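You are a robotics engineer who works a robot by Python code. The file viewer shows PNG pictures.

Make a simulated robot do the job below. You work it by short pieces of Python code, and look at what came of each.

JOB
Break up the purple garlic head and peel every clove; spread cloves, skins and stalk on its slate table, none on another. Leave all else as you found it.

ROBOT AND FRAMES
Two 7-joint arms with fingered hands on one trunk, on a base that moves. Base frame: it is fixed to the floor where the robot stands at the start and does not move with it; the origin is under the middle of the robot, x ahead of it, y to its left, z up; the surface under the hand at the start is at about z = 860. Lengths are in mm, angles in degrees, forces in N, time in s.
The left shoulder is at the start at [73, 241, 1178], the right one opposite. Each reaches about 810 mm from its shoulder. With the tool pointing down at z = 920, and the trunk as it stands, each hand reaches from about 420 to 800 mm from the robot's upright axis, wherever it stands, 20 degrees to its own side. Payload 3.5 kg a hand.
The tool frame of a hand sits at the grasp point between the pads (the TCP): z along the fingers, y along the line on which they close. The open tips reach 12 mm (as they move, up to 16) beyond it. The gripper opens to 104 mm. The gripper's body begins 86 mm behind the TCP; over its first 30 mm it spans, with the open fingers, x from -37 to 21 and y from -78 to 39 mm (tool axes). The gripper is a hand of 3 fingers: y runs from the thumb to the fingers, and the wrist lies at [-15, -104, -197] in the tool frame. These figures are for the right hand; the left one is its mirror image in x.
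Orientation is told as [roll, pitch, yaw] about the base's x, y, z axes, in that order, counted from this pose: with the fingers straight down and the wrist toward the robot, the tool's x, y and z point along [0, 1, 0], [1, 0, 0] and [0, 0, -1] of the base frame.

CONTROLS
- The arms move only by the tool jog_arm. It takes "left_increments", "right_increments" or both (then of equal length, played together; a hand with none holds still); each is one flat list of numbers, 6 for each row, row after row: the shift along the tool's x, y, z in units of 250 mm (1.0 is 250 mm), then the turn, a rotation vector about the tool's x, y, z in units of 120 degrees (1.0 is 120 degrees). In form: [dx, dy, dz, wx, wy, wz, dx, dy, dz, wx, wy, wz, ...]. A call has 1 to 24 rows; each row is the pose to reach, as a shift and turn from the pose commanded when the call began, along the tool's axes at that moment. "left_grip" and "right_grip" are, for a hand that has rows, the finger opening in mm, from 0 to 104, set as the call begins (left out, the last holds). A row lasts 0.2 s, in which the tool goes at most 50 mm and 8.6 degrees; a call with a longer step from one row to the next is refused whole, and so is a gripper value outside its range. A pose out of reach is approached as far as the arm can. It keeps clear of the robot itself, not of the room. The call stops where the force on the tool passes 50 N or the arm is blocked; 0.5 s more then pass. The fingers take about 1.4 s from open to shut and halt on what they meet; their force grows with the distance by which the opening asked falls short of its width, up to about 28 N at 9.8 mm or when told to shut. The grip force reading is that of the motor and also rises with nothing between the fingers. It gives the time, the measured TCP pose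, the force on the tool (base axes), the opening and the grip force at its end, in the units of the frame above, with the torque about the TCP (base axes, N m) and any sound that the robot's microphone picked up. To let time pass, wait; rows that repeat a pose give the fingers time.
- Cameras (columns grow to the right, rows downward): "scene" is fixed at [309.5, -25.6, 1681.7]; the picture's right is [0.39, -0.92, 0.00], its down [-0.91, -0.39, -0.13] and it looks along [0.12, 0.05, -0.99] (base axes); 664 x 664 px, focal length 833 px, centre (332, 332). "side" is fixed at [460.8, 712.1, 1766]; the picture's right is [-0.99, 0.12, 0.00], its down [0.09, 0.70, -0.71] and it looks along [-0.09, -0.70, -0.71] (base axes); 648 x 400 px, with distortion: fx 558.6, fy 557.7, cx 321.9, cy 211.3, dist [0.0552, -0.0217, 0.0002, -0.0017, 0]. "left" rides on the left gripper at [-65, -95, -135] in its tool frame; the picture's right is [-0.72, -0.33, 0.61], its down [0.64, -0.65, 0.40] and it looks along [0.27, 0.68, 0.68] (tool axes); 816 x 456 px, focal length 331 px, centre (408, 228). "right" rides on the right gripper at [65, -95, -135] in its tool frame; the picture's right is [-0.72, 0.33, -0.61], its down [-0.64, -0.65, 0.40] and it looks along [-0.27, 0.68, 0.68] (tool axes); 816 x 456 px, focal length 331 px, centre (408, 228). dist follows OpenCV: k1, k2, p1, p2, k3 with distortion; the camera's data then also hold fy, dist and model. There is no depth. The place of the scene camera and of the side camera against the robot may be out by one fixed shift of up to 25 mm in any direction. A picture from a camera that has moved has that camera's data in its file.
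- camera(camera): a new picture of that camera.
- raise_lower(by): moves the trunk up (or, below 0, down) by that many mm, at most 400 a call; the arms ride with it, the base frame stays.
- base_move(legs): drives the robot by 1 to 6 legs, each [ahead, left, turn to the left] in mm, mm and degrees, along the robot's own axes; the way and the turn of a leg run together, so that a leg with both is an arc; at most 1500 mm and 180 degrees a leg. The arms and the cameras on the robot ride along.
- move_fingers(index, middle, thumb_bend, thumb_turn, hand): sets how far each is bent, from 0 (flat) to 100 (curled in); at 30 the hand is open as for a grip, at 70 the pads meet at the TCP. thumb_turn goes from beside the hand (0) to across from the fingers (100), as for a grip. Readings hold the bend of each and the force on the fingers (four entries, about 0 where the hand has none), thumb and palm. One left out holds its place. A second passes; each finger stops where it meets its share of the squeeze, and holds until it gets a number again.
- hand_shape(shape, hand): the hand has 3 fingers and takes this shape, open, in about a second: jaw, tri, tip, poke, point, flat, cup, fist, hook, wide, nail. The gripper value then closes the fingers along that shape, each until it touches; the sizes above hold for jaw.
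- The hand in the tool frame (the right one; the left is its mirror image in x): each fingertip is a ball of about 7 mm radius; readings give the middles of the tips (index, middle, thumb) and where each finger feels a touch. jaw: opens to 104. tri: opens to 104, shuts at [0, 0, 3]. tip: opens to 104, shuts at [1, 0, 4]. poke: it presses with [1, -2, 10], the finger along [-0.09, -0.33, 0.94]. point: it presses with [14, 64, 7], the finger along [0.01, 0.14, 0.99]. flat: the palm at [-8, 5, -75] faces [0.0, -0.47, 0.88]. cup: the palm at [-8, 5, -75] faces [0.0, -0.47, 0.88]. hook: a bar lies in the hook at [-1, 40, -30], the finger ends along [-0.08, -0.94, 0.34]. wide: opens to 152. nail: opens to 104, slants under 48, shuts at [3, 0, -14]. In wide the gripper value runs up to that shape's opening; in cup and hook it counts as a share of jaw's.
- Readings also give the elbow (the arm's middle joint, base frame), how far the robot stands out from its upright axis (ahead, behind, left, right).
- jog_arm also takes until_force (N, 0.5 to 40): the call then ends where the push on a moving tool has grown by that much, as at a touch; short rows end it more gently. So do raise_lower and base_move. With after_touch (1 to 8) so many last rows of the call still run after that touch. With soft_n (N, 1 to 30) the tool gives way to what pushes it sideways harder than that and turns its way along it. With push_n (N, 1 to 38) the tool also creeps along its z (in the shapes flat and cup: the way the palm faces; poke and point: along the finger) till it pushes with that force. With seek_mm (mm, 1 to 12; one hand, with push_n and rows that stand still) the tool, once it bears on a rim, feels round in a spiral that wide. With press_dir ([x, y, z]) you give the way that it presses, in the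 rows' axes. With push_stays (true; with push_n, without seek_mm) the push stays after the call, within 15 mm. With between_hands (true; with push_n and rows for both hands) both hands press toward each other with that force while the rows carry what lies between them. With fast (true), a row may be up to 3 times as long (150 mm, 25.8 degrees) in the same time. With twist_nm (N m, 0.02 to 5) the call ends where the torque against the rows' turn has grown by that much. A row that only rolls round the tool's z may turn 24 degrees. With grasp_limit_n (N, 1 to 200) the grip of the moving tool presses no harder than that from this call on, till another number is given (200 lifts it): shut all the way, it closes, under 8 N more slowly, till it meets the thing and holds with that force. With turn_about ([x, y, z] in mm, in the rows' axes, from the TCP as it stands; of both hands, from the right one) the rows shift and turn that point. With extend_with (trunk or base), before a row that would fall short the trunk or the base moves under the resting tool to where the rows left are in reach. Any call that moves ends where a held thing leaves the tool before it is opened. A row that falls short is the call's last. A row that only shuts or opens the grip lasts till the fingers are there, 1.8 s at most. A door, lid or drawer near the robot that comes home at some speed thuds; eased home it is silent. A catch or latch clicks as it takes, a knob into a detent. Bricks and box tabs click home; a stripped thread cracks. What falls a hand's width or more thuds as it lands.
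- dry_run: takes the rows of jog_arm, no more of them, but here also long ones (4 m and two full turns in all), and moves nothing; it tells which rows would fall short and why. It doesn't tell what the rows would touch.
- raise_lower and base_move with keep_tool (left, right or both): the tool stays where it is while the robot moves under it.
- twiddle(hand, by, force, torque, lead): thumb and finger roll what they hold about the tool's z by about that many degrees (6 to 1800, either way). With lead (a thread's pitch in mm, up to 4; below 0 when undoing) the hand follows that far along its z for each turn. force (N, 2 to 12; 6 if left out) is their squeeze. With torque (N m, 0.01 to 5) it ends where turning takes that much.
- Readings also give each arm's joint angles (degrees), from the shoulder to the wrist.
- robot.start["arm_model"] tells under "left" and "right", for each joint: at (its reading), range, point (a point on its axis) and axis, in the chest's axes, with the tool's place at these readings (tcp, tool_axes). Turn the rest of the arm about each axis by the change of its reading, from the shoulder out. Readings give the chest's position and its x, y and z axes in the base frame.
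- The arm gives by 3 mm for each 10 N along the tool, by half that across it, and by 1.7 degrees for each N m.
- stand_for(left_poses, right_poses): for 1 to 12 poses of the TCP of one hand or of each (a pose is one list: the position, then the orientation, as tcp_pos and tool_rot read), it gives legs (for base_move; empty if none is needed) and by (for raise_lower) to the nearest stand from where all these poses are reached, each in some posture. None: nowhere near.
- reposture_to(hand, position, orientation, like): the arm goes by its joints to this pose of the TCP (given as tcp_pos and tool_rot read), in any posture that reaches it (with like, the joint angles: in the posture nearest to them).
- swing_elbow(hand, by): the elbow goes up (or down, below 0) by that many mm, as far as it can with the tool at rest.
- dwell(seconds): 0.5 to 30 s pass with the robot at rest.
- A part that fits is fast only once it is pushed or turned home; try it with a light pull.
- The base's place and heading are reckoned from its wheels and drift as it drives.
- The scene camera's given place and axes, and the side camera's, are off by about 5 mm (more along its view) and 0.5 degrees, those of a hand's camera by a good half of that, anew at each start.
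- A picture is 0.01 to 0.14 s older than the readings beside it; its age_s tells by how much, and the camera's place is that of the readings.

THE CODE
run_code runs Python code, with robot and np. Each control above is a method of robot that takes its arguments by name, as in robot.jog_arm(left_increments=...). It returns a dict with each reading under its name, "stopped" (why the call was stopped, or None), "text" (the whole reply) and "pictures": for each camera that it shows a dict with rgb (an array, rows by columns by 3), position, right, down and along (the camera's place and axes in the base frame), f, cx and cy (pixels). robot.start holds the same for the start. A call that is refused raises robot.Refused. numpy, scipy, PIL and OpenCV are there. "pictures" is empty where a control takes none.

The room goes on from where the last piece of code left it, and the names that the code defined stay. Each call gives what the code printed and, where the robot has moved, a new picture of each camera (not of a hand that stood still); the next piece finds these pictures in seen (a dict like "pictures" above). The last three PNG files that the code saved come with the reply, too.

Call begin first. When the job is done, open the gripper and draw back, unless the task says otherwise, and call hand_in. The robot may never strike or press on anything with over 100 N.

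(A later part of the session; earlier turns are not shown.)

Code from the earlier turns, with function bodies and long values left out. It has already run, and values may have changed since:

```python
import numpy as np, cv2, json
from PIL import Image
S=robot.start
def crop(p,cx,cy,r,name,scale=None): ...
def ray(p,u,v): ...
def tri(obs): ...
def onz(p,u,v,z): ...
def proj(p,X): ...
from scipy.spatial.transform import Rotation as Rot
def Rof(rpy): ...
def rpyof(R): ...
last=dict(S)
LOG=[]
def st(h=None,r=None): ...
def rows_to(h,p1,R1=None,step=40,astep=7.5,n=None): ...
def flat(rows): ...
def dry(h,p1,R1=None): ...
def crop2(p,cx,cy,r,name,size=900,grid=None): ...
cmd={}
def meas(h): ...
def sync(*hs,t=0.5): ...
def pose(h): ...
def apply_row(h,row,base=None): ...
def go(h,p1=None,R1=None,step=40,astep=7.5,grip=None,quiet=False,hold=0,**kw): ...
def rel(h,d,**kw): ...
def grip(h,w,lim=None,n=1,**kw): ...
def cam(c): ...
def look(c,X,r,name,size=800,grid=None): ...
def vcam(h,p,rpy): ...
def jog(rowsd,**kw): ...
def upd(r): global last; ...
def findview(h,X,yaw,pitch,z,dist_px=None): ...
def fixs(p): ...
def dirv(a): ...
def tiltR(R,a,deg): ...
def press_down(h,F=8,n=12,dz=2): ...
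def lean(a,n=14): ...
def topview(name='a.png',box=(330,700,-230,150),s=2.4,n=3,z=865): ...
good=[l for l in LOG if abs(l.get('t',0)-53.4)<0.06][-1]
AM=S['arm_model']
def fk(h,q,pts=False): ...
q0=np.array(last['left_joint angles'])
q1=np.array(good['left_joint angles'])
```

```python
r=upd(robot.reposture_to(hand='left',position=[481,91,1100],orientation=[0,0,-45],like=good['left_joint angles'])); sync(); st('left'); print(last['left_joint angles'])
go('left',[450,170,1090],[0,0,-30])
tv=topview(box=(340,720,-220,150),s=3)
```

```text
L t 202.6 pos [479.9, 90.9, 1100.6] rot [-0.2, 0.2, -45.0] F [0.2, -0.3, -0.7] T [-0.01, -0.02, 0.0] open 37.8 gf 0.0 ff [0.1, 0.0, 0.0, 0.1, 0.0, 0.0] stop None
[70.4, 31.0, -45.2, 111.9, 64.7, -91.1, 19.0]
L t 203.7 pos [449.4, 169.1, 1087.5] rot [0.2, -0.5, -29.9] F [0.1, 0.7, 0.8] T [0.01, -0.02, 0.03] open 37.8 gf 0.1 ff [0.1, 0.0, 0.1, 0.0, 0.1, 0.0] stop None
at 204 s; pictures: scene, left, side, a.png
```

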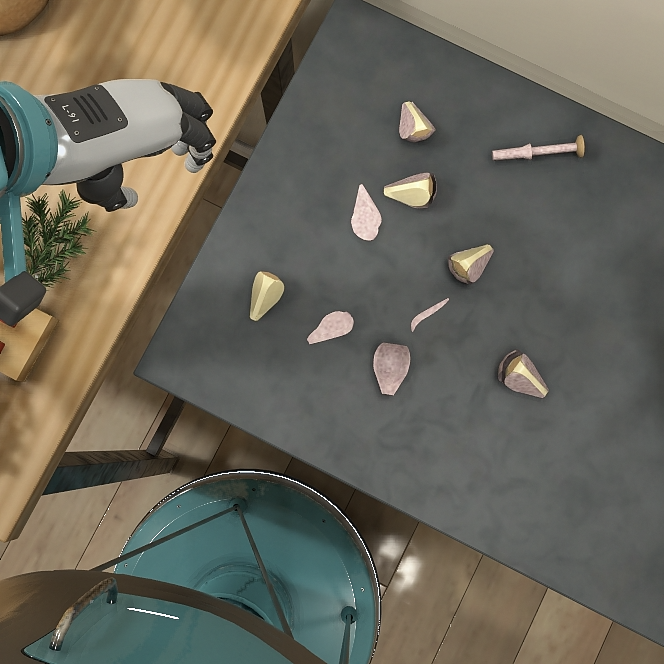

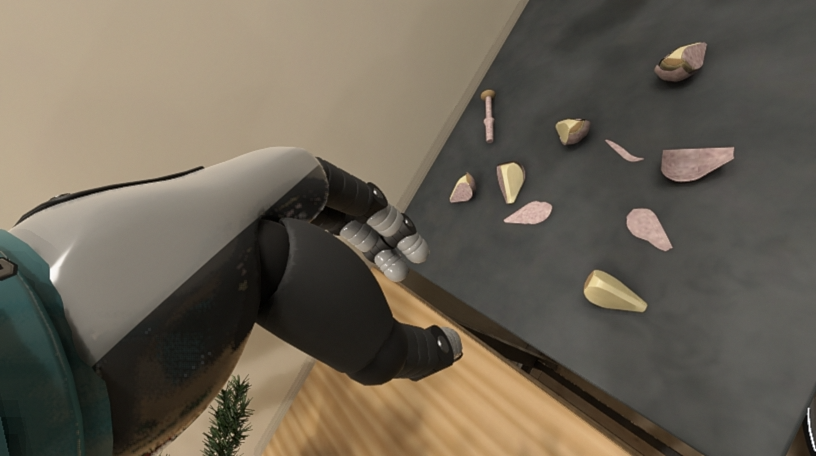

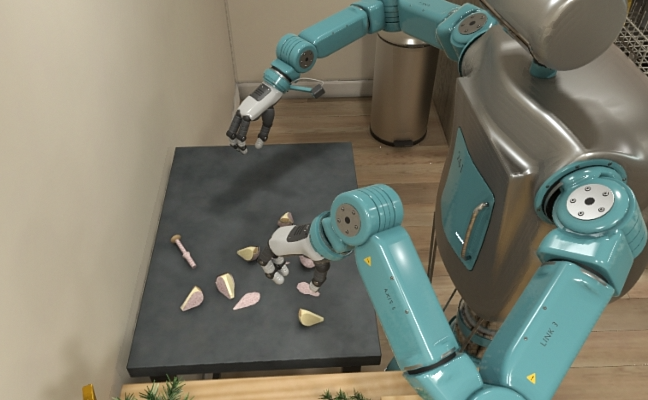

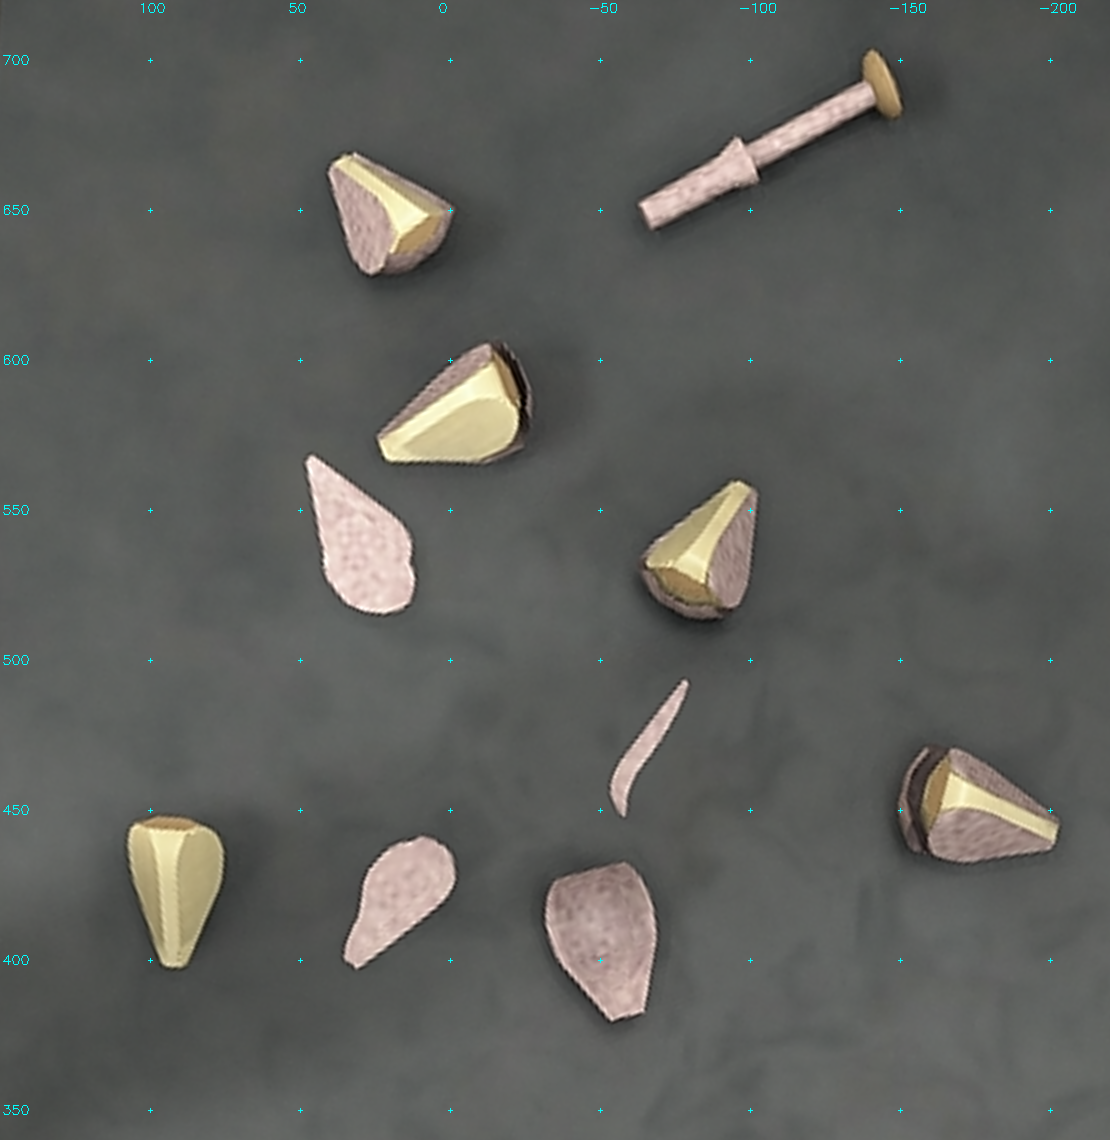

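```python
r=upd(robot.hand_shape(shape='poke',hand='right')); sync('right'); print(r['right_fingertips'],r['right_bend'])
go('right',[480,-140,960],[0,0,30])
go('right',[464,-72,900],[0,0,30],step=20)
sync('right')
f=look('right',[464,-72,861],90,'a.png',grid=20)
print(last['right_fingertips'])
```

```text
[[2.1, 3.8, 4.1], [-9.0, -3.5, -42.2], [11.0, 1.8, -37.4]] [70.0, 90.0, 100.0, 93.0]
R t 207.2 pos [480.7, -142.2, 958.3] rot [0.1, 0.1, 30.0] F [0.4, 0.6, 0.2] T [-0.04, 0.02, 0.02] open 0.0 gf 0.0 ff [0.0, 0.0, 0.1, 0.0, 0.0, 0.0] stop None
R t 208.5 pos [464.5, -73.4, 898.3] rot [0.1, 0.2, 30.2] F [0.2, 0.1, 1.1] T [-0.02, 0.0, -0.02] open 0.0 gf 0.1 ff [0.0, 0.0, 0.1, 0.1, 0.0, 0.1] stop None
a.png origin 270 219 scale 4.444444444444445
[[3.0, 0.5, 2.5], [-8.8, -3.4, -47.2], [5.8, -3.5, -41.6]]
at 209 s; pictures: scene, right, side, a.png
```

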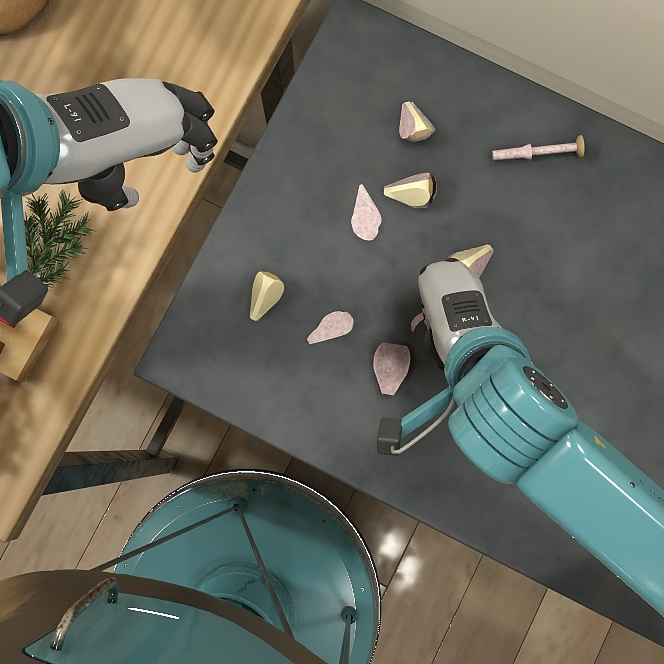

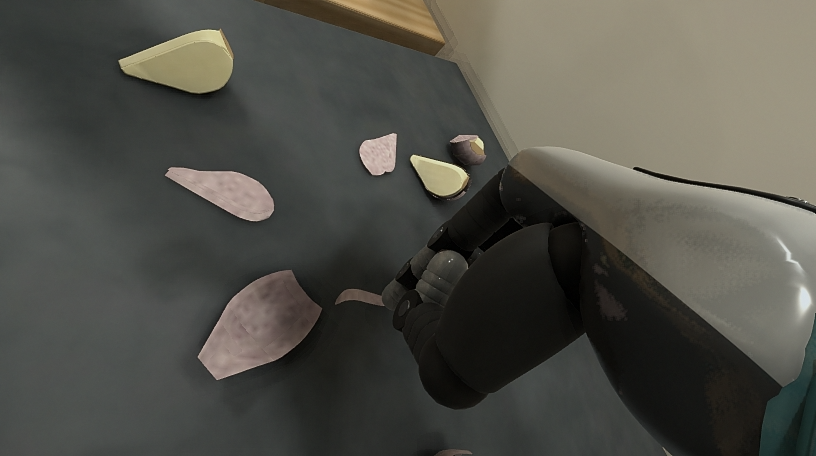

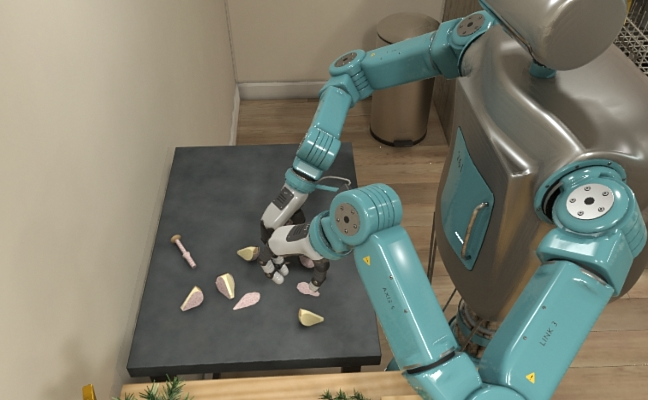

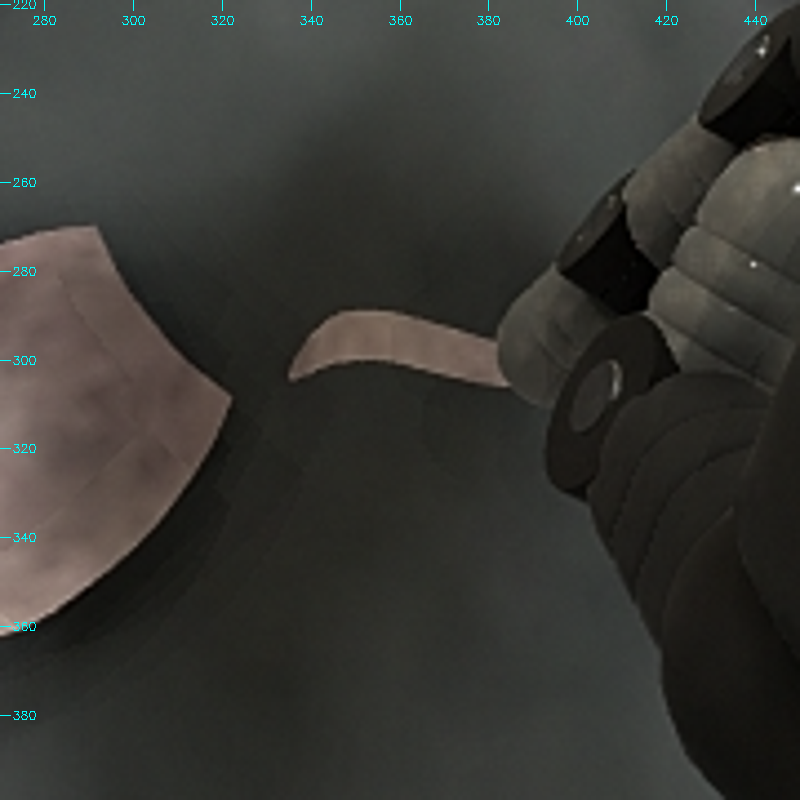

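```python
def tipw(h,i=0):
    p,R=meas(h); return p+R@np.array(last[h+'_fingertips'][i])
def touch(h,F=0.6,dz=0.7,n=25,idx=(0,)):
    for i in range(n):
        r=go(h,cmd[h][0]+[0,0,-dz],None,step=2,quiet=True)
        ff=r[h+'_finger forces']
        if max(ff[j] for j in idx)>F or r[h+'_wrist_force'][2]>3.5: break
    st(h); print('   tip',tipw(h).round(1),'cmd',cmd[h][0].round(1),r.get(h+'_touch')); return r
def tipgo(h,X,R=None,i=0,**kw):
    R=cmd[h][1] if R is None else (Rof(R) if np.shape(R)==(3,) else R)
    return go(h,np.array(X,float)-R@np.array(last[h+'_fingertips'][i]),R,**kw)
tipgo('right',[463,-68,873],step=8,hold=1)
r=touch('right')
f=look('right',[464,-72,861],70,'a.png',grid=20)
for i in range(4):
    go('right',cmd['right'][0]+[0,-5,0],None,step=2.5); print(tipw('right').round(1))
f=look('right',[464,-82,861],70,'b.png',grid=20)
rel('right',[0,0,25],step=8)
```

```text
R t 210.1 pos [465.7, -70.1, 875.0] rot [0.1, 0.1, 30.2] F [0.4, 0.3, 0.3] T [-0.02, -0.02, 0.03] open 0.0 gf 0.1 ff [0.1, 0.0, 0.0, 0.0, 0.0, 0.0] stop None
R t 213.4 pos [466.5, -71.0, 871.0] rot [0.1, 0.1, 30.2] F [0.0, -0.7, 0.8] T [0.03, -0.02, 0.0] open 0.0 gf 0.0 ff [1.3, 0.0, 0.1, 0.1, 0.1, 0.0] stop None
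   tip [465.4 -68.2 868.5] cmd [464.1 -70.8 870.6] [[6.1, 4.3, 10.8], None, None]
a.png origin 317 230 scale 5.714285714285714
R t 214.1 pos [466.6, -75.7, 871.7] rot [0.2, 0.1, 30.2] F [0.5, -0.5, 0.2] T [-0.01, -0.02, 0.03] open 0.0 gf 0.1 ff [0.0, 0.0, 0.0, 0.1, 0.1, 0.1] stop None
[464.6 -74.4 869. ]
R t 214.9 pos [465.9, -79.8, 871.9] rot [0.2, 0.1, 30.2] F [0.1, 1.1, -0.3] T [0.0, 0.01, -0.02] open 0.0 gf 0.1 ff [0.0, 0.1, 0.1, 0.0, 0.0, 0.0] stop None
[466.1 -78.3 868.6]
R t 215.5 pos [465.2, -86.3, 871.5] rot [0.2, 0.1, 30.2] F [0.8, 0.0, -0.1] T [0.02, -0.02, 0.01] open 0.0 gf 0.0 ff [0.1, 0.0, 0.0, 0.1, 0.0, 0.1] stop None
[465.4 -84.8 868.2]
R t 216.4 pos [466.9, -89.9, 871.4] rot [0.2, -0.2, 30.0] F [-0.5, 0.1, 2.1] T [0.03, 0.0, 0.01] open 0.0 gf 0.1 ff [1.3, 0.0, 0.0, 0.1, 0.0, 0.0] stop None
[467.2 -88.3 868.1]
b.png origin 306 215 scale 5.714285714285714
R t 217.5 pos [466.3, -90.2, 896.0] rot [0.1, -0.1, 30.0] F [0.2, -0.1, -0.3] T [-0.03, -0.04, 0.02] open 0.0 gf 0.1 ff [0.0, 0.0, 0.1, 0.0, 0.0, 0.0] stop None
at 218 s; pictures: scene, right, side, a.png, b.png
```

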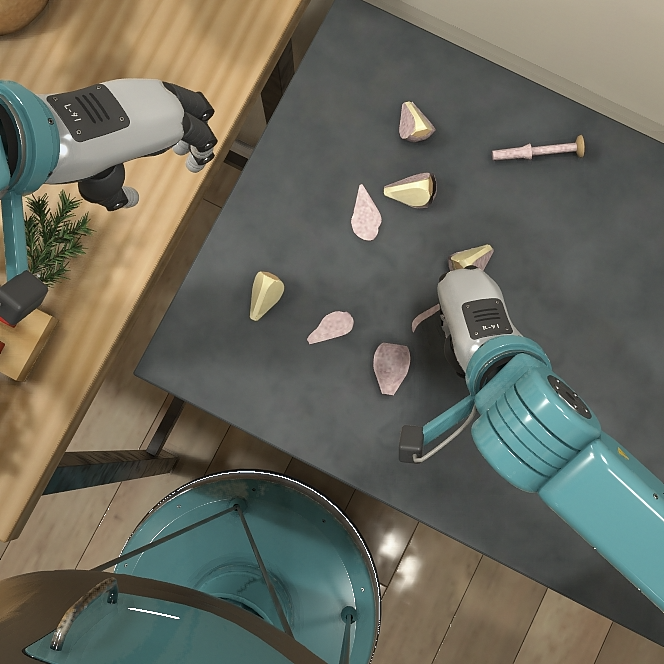

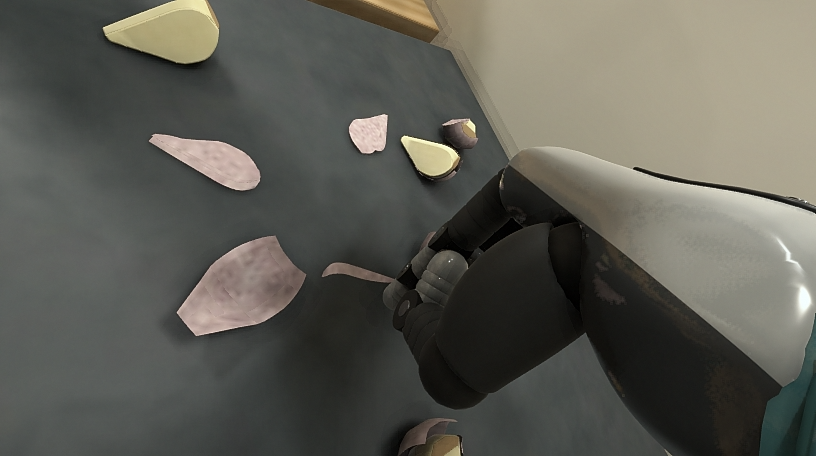

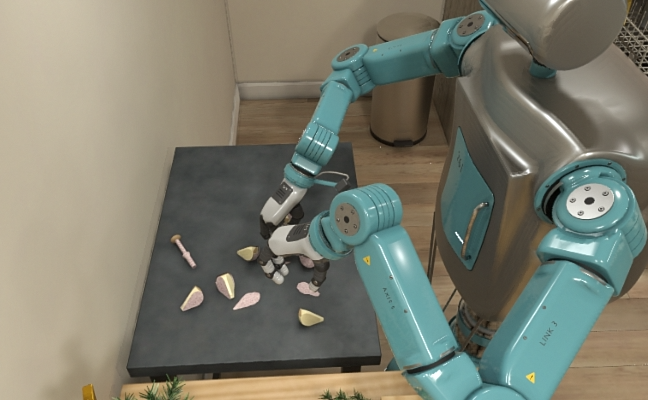

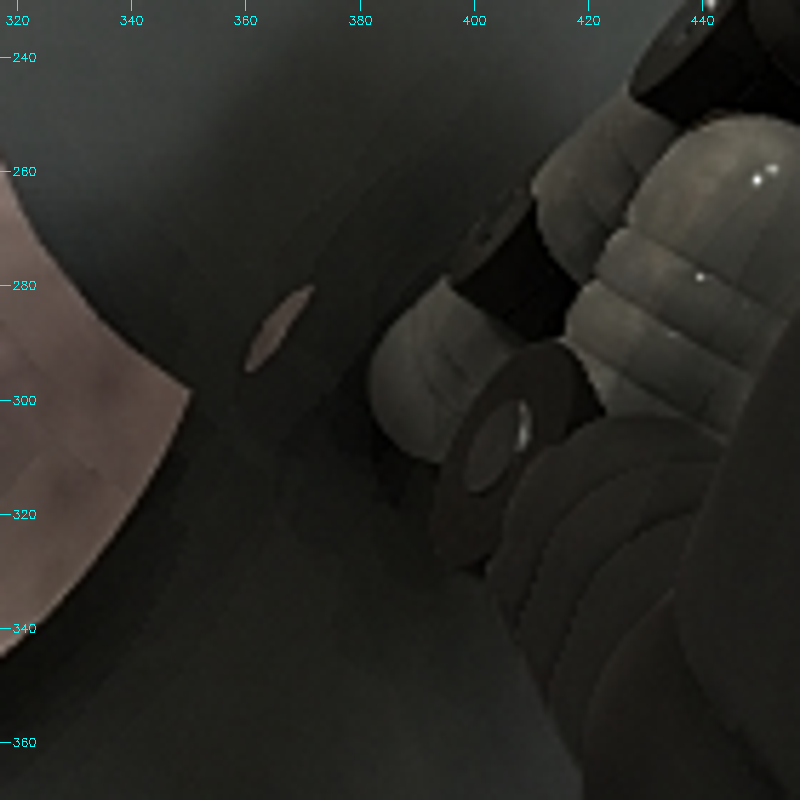

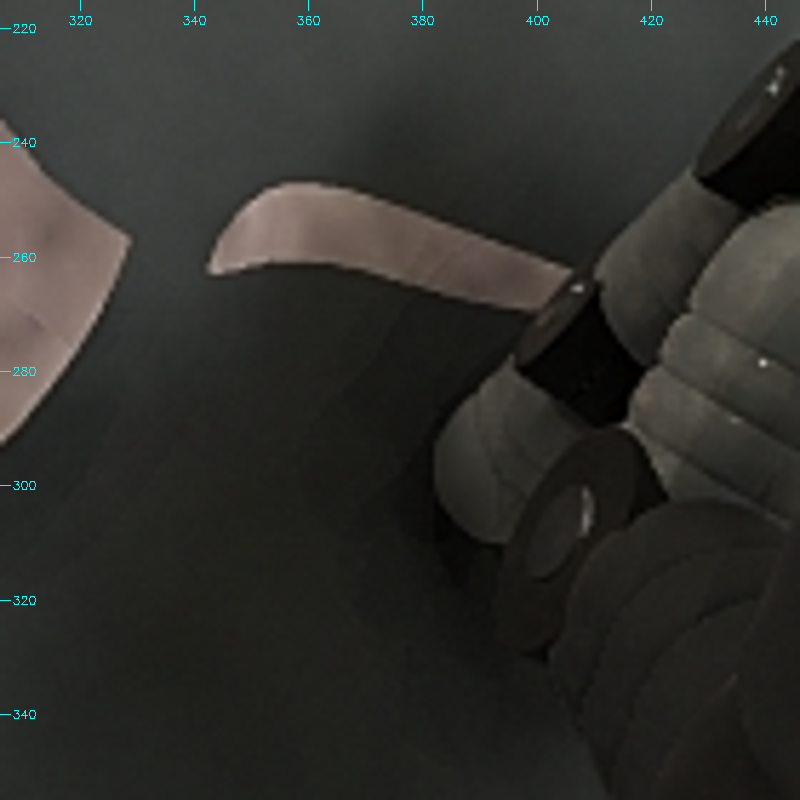

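```python
def drag(h,d,F=1.5,step=2.5,pre=2,turn=0):
    R=cmd[h][1]; d=np.array([d[0],d[1],0.]); n=int(np.ceil(np.linalg.norm(d)/step)); k=0
    while k<n:
        m=min(n-k,24-pre); R=cmd[h][1]
        dl=R.T@d/n/250; w=R.T@np.array([0,0,turn/n/120])
        rows=[[0]*6]*pre+[list(dl*i)+list(w*i) for i in range(1,m+1)]
        Rk=cmd[h][1]
        r=jog({h:rows},push_n=F,press_dir=[float(x) for x in R.T@np.array([0,0,-1.])])
        cmd[h]=(cmd[h][0],apply_row(h,rows[-1],(cmd[h][0],Rk))[1])
        k+=m; pre=0
        st(h); print('   tip',tipw(h).round(1),r.get(h+'_touch'))
        if r['stopped']: break
    return r
tipgo('right',[463,-69,872],step=8,hold=1)
r=touch('right')
r=drag('right',[0,-20],F=1.5)
f=look('right',[464,-82,861],70,'b.png',grid=20)
rel('right',[0,0,25],step=8)
```

```text
R t 218.7 pos [465.3, -70.2, 875.6] rot [0.1, -0.1, 30.0] F [0.2, 0.0, 0.4] T [-0.01, -0.01, 0.01] open 0.0 gf 0.1 ff [0.0, 0.0, 0.0, 0.0, 0.0, 0.0] stop None
R t 221.2 pos [465.1, -70.6, 871.6] rot [0.2, -0.1, 30.0] F [-0.1, 0.6, 1.0] T [0.02, -0.03, -0.01] open 0.0 gf 0.2 ff [0.8, 0.0, 0.0, 0.0, 0.0, 0.0] stop None
   tip [465.4 -69.  868.3] cmd [462.8 -70.5 871.1] [[4.9, 4.8, 11.4], None, None]
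R t 223.5 pos [464.0, -88.3, 870.4] rot [0.2, -0.1, 30.0] F [-0.1, -0.6, 1.8] T [0.04, 0.05, 0.01] open 0.0 gf 0.0 ff [1.6, 0.0, 0.0, 0.0, 0.1, 0.1] stop None
   tip [463.  -86.6 868.4] [[4.5, 2.6, 10.4], None, None]
b.png origin 312 216 scale 5.714285714285714
R t 224.8 pos [463.6, -89.7, 895.3] rot [0.1, -0.1, 30.0] F [0.4, 0.0, 0.2] T [-0.02, 0.0, -0.01] open 0.0 gf 0.1 ff [0.1, 0.0, 0.0, 0.0, 0.0, 0.0] stop None
at 225 s; pictures: scene, side, b.png
```

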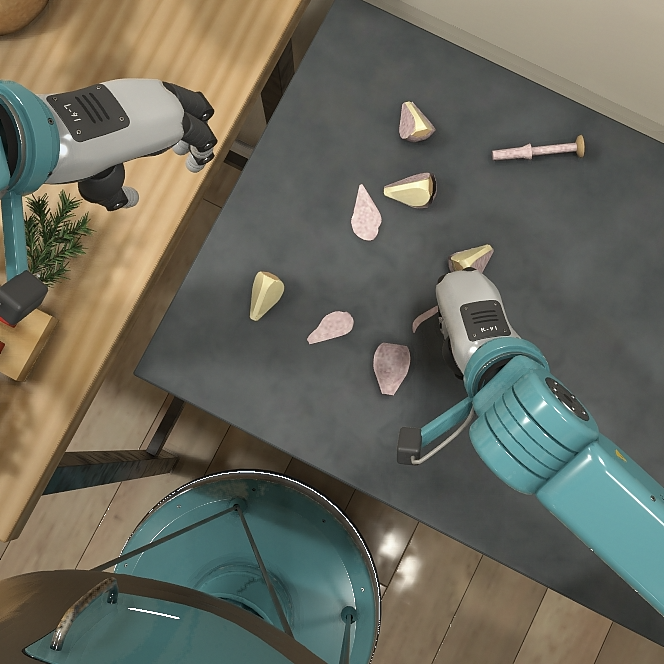

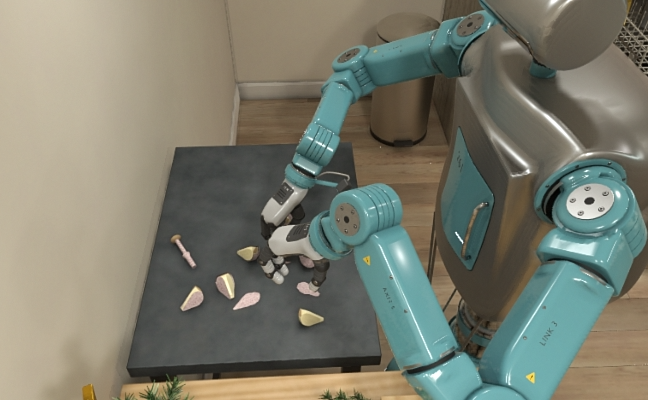

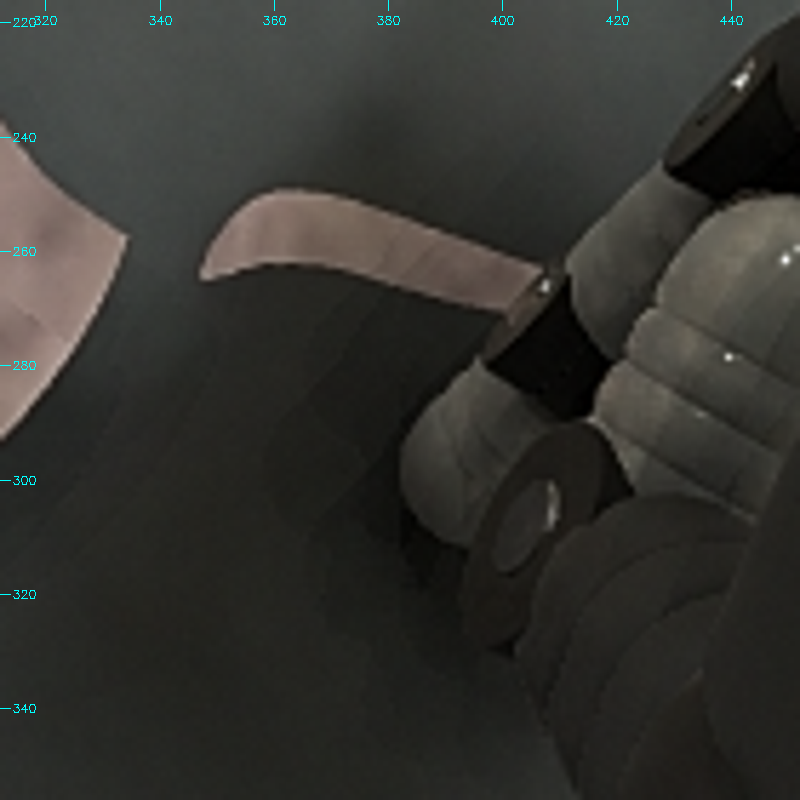

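```python
rel('right',[0,0,25],step=12)
tipgo('right',[424,12,915],[0,0,55],step=25)
tipgo('right',[424,12,874],step=8,hold=1)
f=look('right',[420,15,861],70,'a.png',grid=20)
r=touch('right',F=0.4,dz=0.5)
f=look('right',[420,15,861],70,'b.png',grid=20)
r=drag('right',[20,0],F=1,step=1.5)
f=look('right',[425,15,861],70,'c.png',grid=20)
```

```text
R t 225.8 pos [465.7, -91.3, 921.1] rot [0.1, -0.1, 30.0] F [0.1, -0.2, -0.1] T [0.03, 0.03, -0.02] open 0.0 gf 0.0 ff [0.1, 0.0, 0.0, 0.0, 0.0, 0.1] stop None
R t 227.3 pos [429.4, 10.1, 916.3] rot [-0.2, 0.3, 54.6] F [-0.5, -0.4, 0.3] T [0.01, 0.0, 0.0] open 0.0 gf 0.0 ff [0.0, 0.0, 0.1, 0.0, 0.0, 0.0] stop None
R t 228.9 pos [429.2, 10.8, 876.4] rot [-0.1, 0.2, 54.6] F [0.6, 0.1, 0.2] T [0.03, 0.01, 0.03] open 0.0 gf 0.2 ff [0.1, 0.0, 0.0, 0.0, 0.0, 0.1] stop None
a.png origin 297 225 scale 5.714285714285714
R t 231.6 pos [428.5, 10.3, 872.0] rot [-0.1, 0.3, 54.6] F [-0.6, 1.0, 0.3] T [0.02, -0.01, 0.01] open 0.0 gf 0.0 ff [0.6, 0.0, 0.1, 0.0, 0.0, 0.0] stop None
   tip [424.2  10.1 870.5] cmd [428.3  12.3 872. ] [[4.3, 2.6, 10.7], None, None]
b.png origin 304 222 scale 5.714285714285714
R t 235.1 pos [447.8, 10.2, 871.4] rot [-0.2, 0.2, 54.7] F [-0.8, 0.3, -0.4] T [-0.02, -0.02, 0.0] open 0.0 gf 0.0 ff [0.0, 0.1, 0.0, 0.0, 0.0, 0.0] stop None
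   tip [446.3  11.7 868.4] None
c.png origin 278 218 scale 5.714285714285714
at 235 s; pictures: scene, right, side, a.png, b.png, c.png
```

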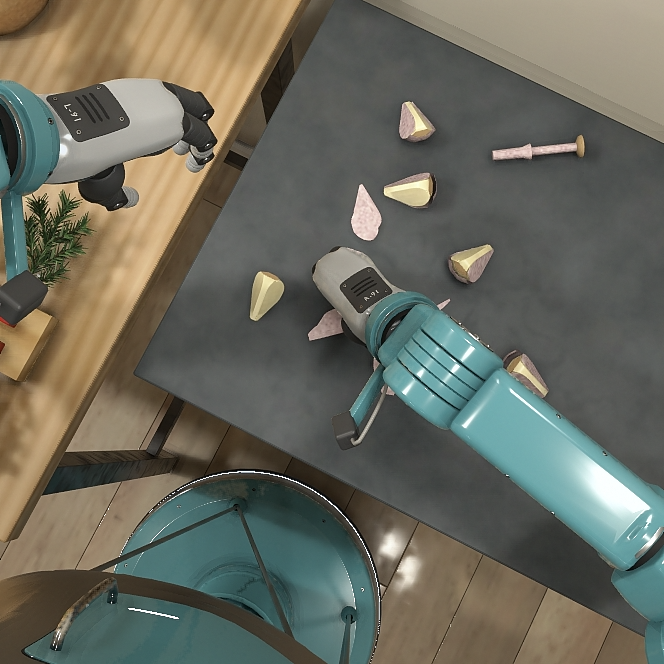

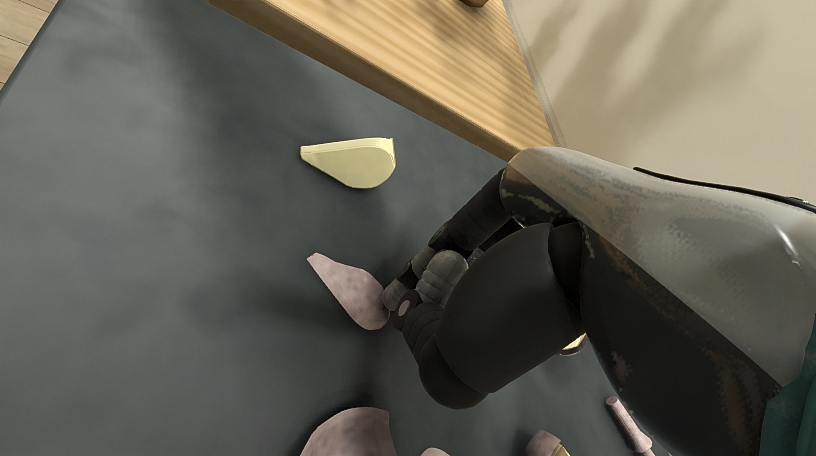

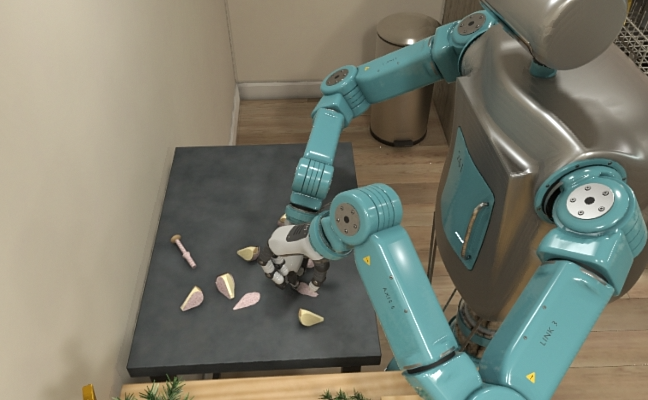

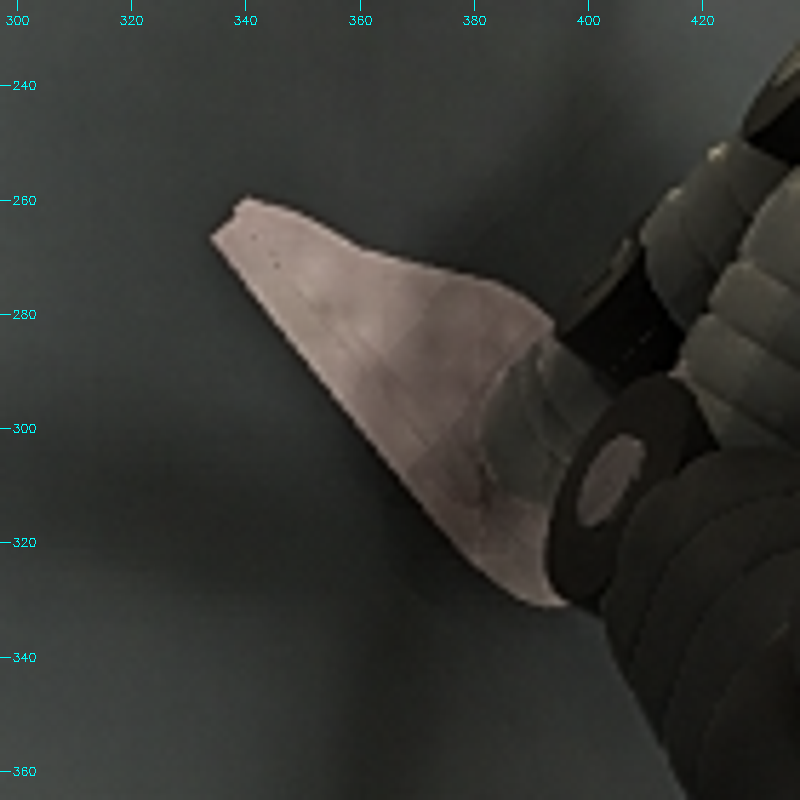

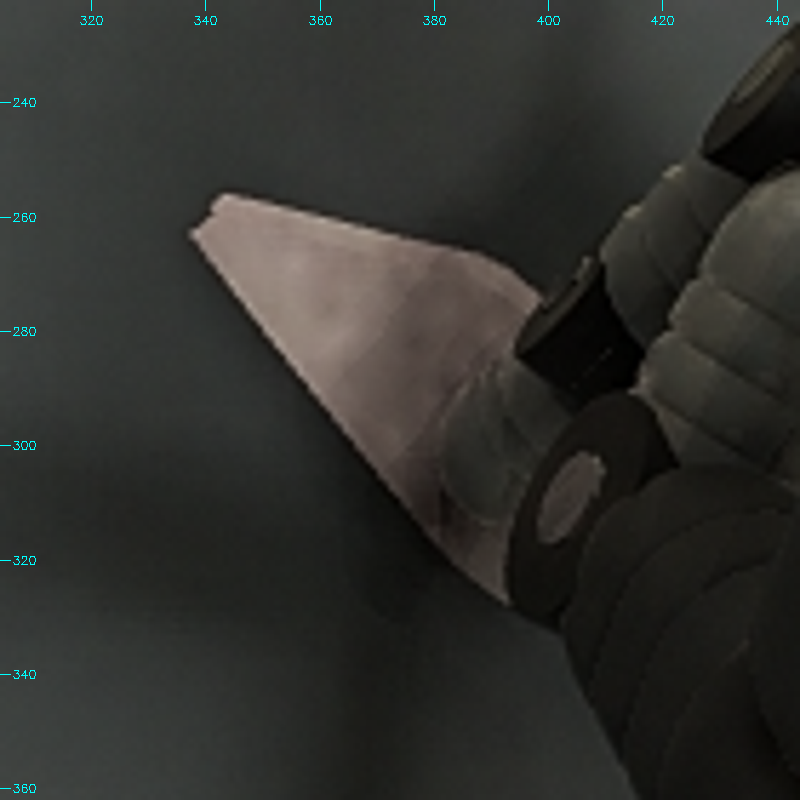

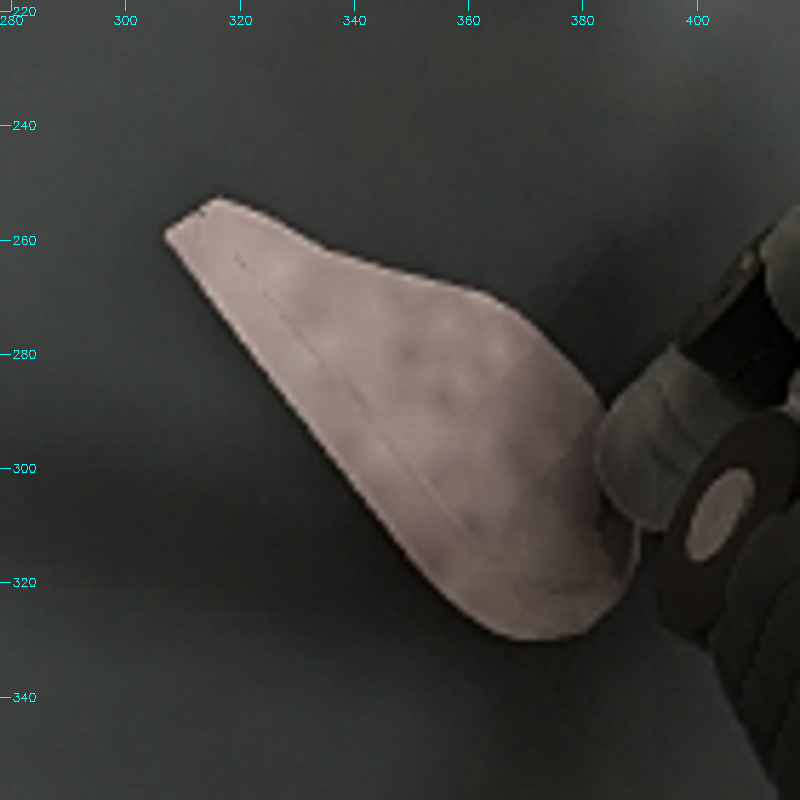

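```python
rel('right',[0,0,8],step=4)
tipgo('right',[420,15,876],step=10,hold=1)
r=touch('right',F=0.4,dz=0.7)
f=look('right',[420,15,861],70,'a.png',grid=20)
r=drag('right',[6,0],F=4,step=1.5,pre=6)
f=look('right',[420,15,861],70,'b.png',grid=20)
r=drag('right',[8,0],F=4,step=1.5,pre=0)
f=look('right',[420,15,861],70,'c.png',grid=20)
```

```text
R t 236.0 pos [449.8, 10.8, 880.4] rot [0.0, 0.2, 54.6] F [-0.5, 0.1, -0.2] T [0.0, 0.0, 0.01] open 0.0 gf 0.0 ff [0.0, 0.0, 0.0, 0.0, 0.0, 0.0] stop None
R t 237.2 pos [422.3, 15.3, 880.5] rot [0.0, 0.2, 54.6] F [-0.3, -0.2, 0.2] T [0.01, -0.02, -0.01] open 0.0 gf 0.0 ff [0.0, 0.0, 0.1, 0.0, 0.0, 0.0] stop None
R t 241.2 pos [422.9, 14.0, 872.5] rot [-0.2, 0.2, 54.6] F [-0.1, -0.3, 0.5] T [-0.02, -0.01, 0.0] open 0.0 gf 0.1 ff [1.0, 0.1, 0.1, 0.0, 0.0, 0.0] stop None
   tip [421.4  15.5 869.5] cmd [421.5  13.5 872. ] [[5.1, 3.0, 10.7], None, None]
a.png origin 312 226 scale 5.714285714285714
R t 243.6 pos [427.3, 14.6, 872.6] rot [0.1, 0.1, 54.7] F [-1.5, 1.4, 4.4] T [0.03, 0.01, 0.03] open 0.0 gf 0.0 ff [4.4, 0.0, 0.0, 0.0, 0.0, 0.0] stop None
   tip [423.4  14.8 870.6] [[5.3, 1.0, 9.6], None, None]
b.png origin 304 226 scale 5.714285714285714
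R t 245.4 pos [436.5, 15.3, 872.5] rot [0.0, 0.1, 54.7] F [-1.6, 0.8, 5.3] T [0.06, 0.03, 0.02] open 0.0 gf 0.0 ff [5.0, 0.1, 0.0, 0.2, 0.0, 0.0] stop None
   tip [435.4  17.3 869.6] [[6.0, 5.6, 11.4], None, None]
c.png origin 292 228 scale 5.714285714285714
at 245 s; pictures: scene, right, side, a.png, b.png, c.png
```

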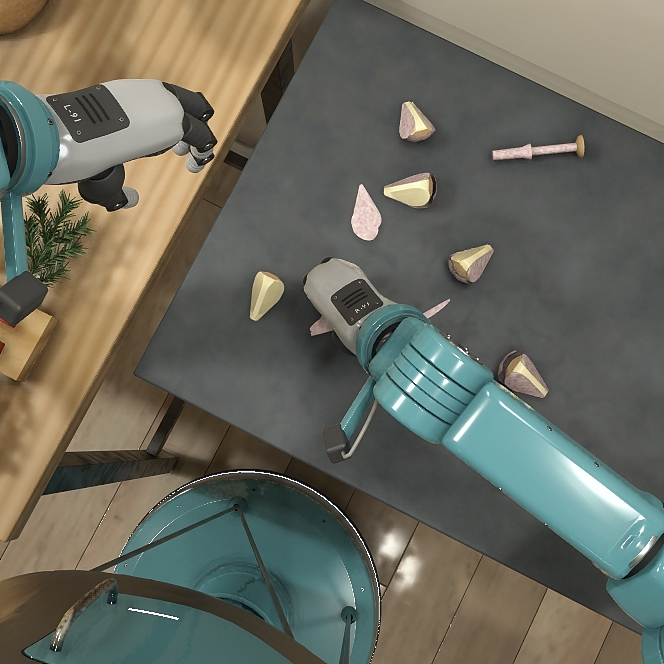

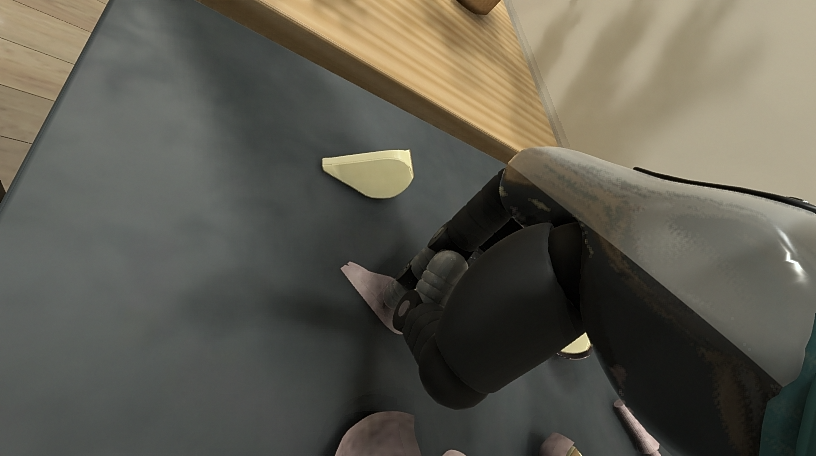

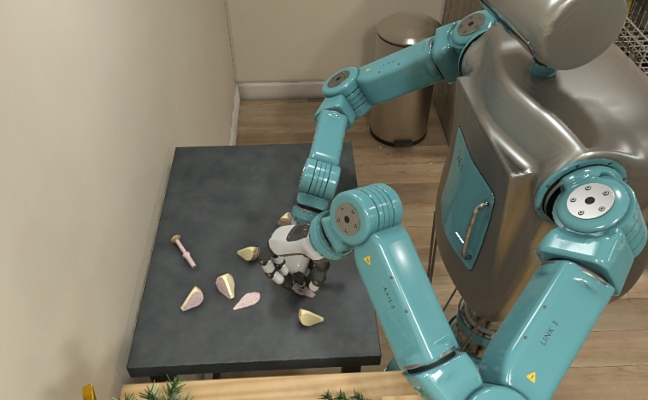

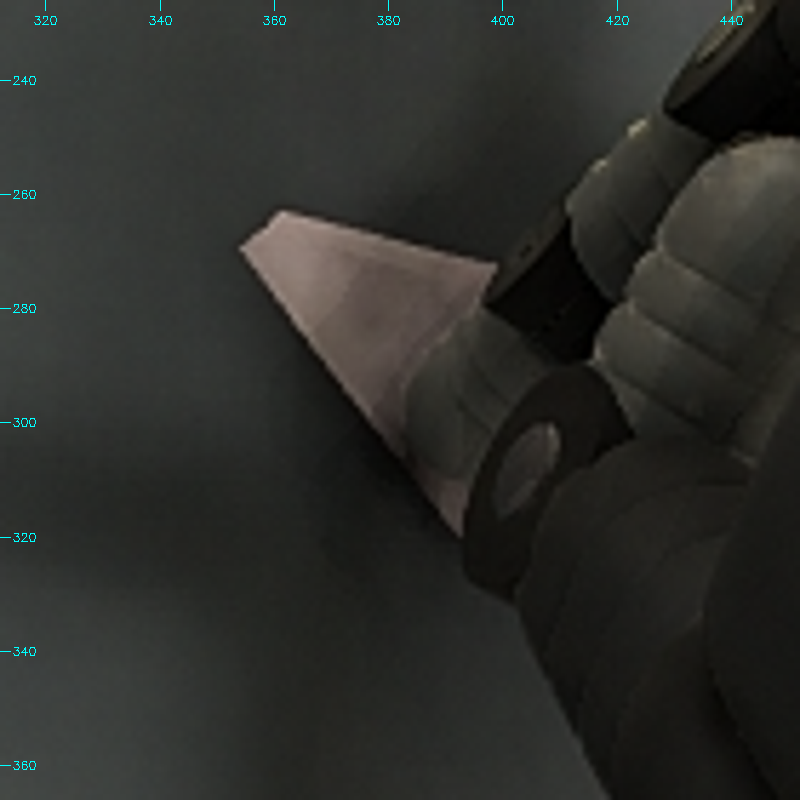

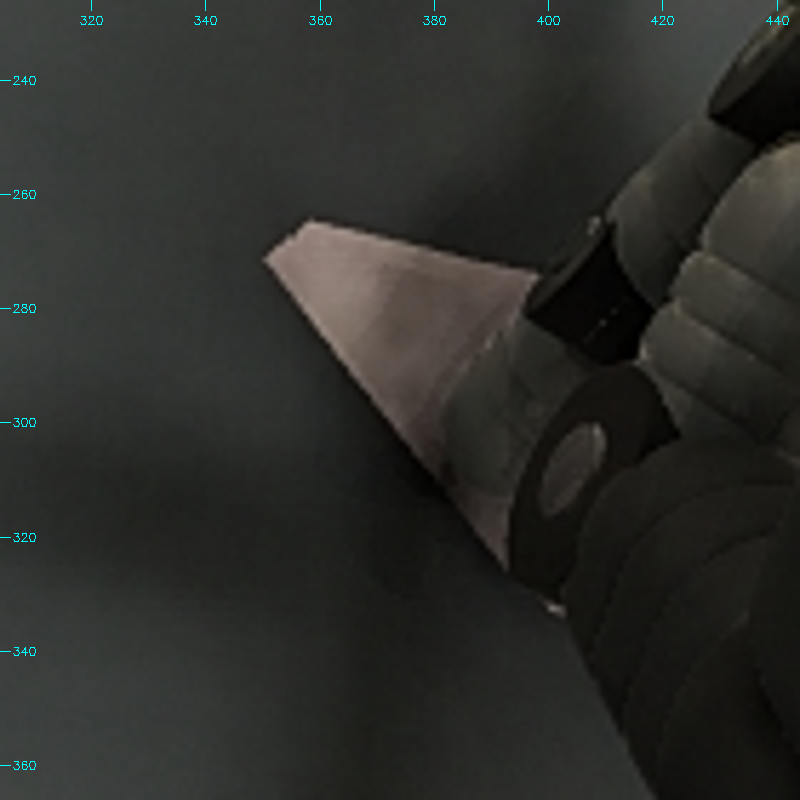

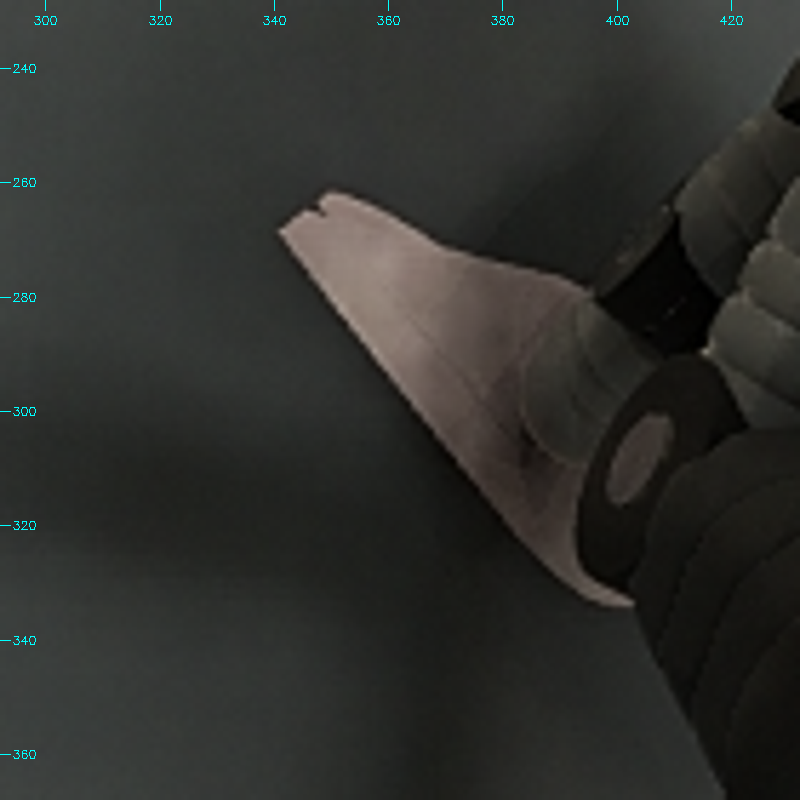

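```python
rel('right',[0,0,25],step=6)
def avgcam(c,n=4):
    ims=[cam(c) for i in range(n)]; p=dict(ims[-1]); p['rgb']=np.mean([q['rgb'].astype(float) for q in ims],0); return p
def ortho(p,X,r,name,s=None,z=None,enh=False,g=10):
    z=X[2] if z is None else z; s=s or 900/(2*r)
    x0,x1,y0,y1=X[0]-r,X[0]+r,X[1]-r,X[1]+r
    H=W=int(2*r*s)
    Xg,Yg=np.meshgrid(x1-np.arange(H)/s,y1-np.arange(W)/s,indexing='ij')
    d=np.stack([Xg,Yg,np.full_like(Xg,z)],-1)-p['position']
    zz=d@p['along'];U=p['cx']+p['f']*(d@p['right'])/zz-0.5;V=p['cy']+p['f']*(d@p['down'])/zz-0.5
    a=cv2.remap(p['rgb'].astype(np.float32),U.astype(np.float32),V.astype(np.float32),cv2.INTER_CUBIC)
    if enh:
        b=cv2.GaussianBlur(a,(0,0),s*1.2); a=a+enh*(a-b)
    a=np.clip(a,0,255).astype(np.uint8)
    for x in range((int(x0)//g+1)*g,int(x1)+1,g):
        rr=int((x1-x)*s); cv2.putText(a,str(x),(2,rr+4),0,0.45,(0,255,255),1)
        for y in range((int(y0)//g+1)*g,int(y1)+1,g):
            cv2.drawMarker(a,(int((y1-y)*s),rr),(0,255,255),cv2.MARKER_CROSS,3,1)
    for y in range((int(y0)//g+1)*g,int(y1)+1,g):
        cv2.putText(a,str(y),(int((y1-y)*s)-12,12),0,0.45,(0,255,255),1)
    Image.fromarray(a).save(name)
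    return lambda c,rr:np.array([x1-rr/s,y1-c/s,z])
K1=np.array([424,17,862.])
go('right',[500,30,925],[0,-10,55],step=20)
go('right',[515,45,895],[0,-25,60],step=20)
sync('right'); p=avgcam('right'); print(p['position'],proj(p,K1))
ortho(p,K1,35,'a.png',enh=2)
u,v=proj(p,K1); q=dict(p); q['rgb']=p['rgb'].astype(np.uint8); crop2(q,u,v,100,'b.png')
```

```text
R t 248.2 pos [437.4, 13.6, 896.1] rot [0.0, 0.1, 54.8] F [-0.3, 0.5, -0.1] T [-0.02, 0.02, -0.02] open 0.0 gf 0.1 ff [0.0, 0.0, 0.0, 0.1, 0.1, 0.0] stop None
R t 249.5 pos [498.4, 29.5, 922.2] rot [-0.1, -9.9, 54.8] F [0.3, -0.5, -0.8] T [0.03, 0.0, 0.01] open 0.0 gf 0.1 ff [0.0, 0.0, 0.0, 0.0, 0.0, 0.0] stop None
R t 250.7 pos [515.8, 43.4, 894.2] rot [0.0, -24.9, 59.8] F [-0.4, 0.2, 0.8] T [-0.04, -0.03, -0.01] open 0.0 gf 0.0 ff [0.0, 0.0, 0.0, 0.1, 0.1, 0.0] stop None
[386.3 -47.  976.2] [167.60182748 361.42911047]
b.png origin 68 261 scale 4.5
at 251 s; pictures: scene, right, side, a.png, b.png
```

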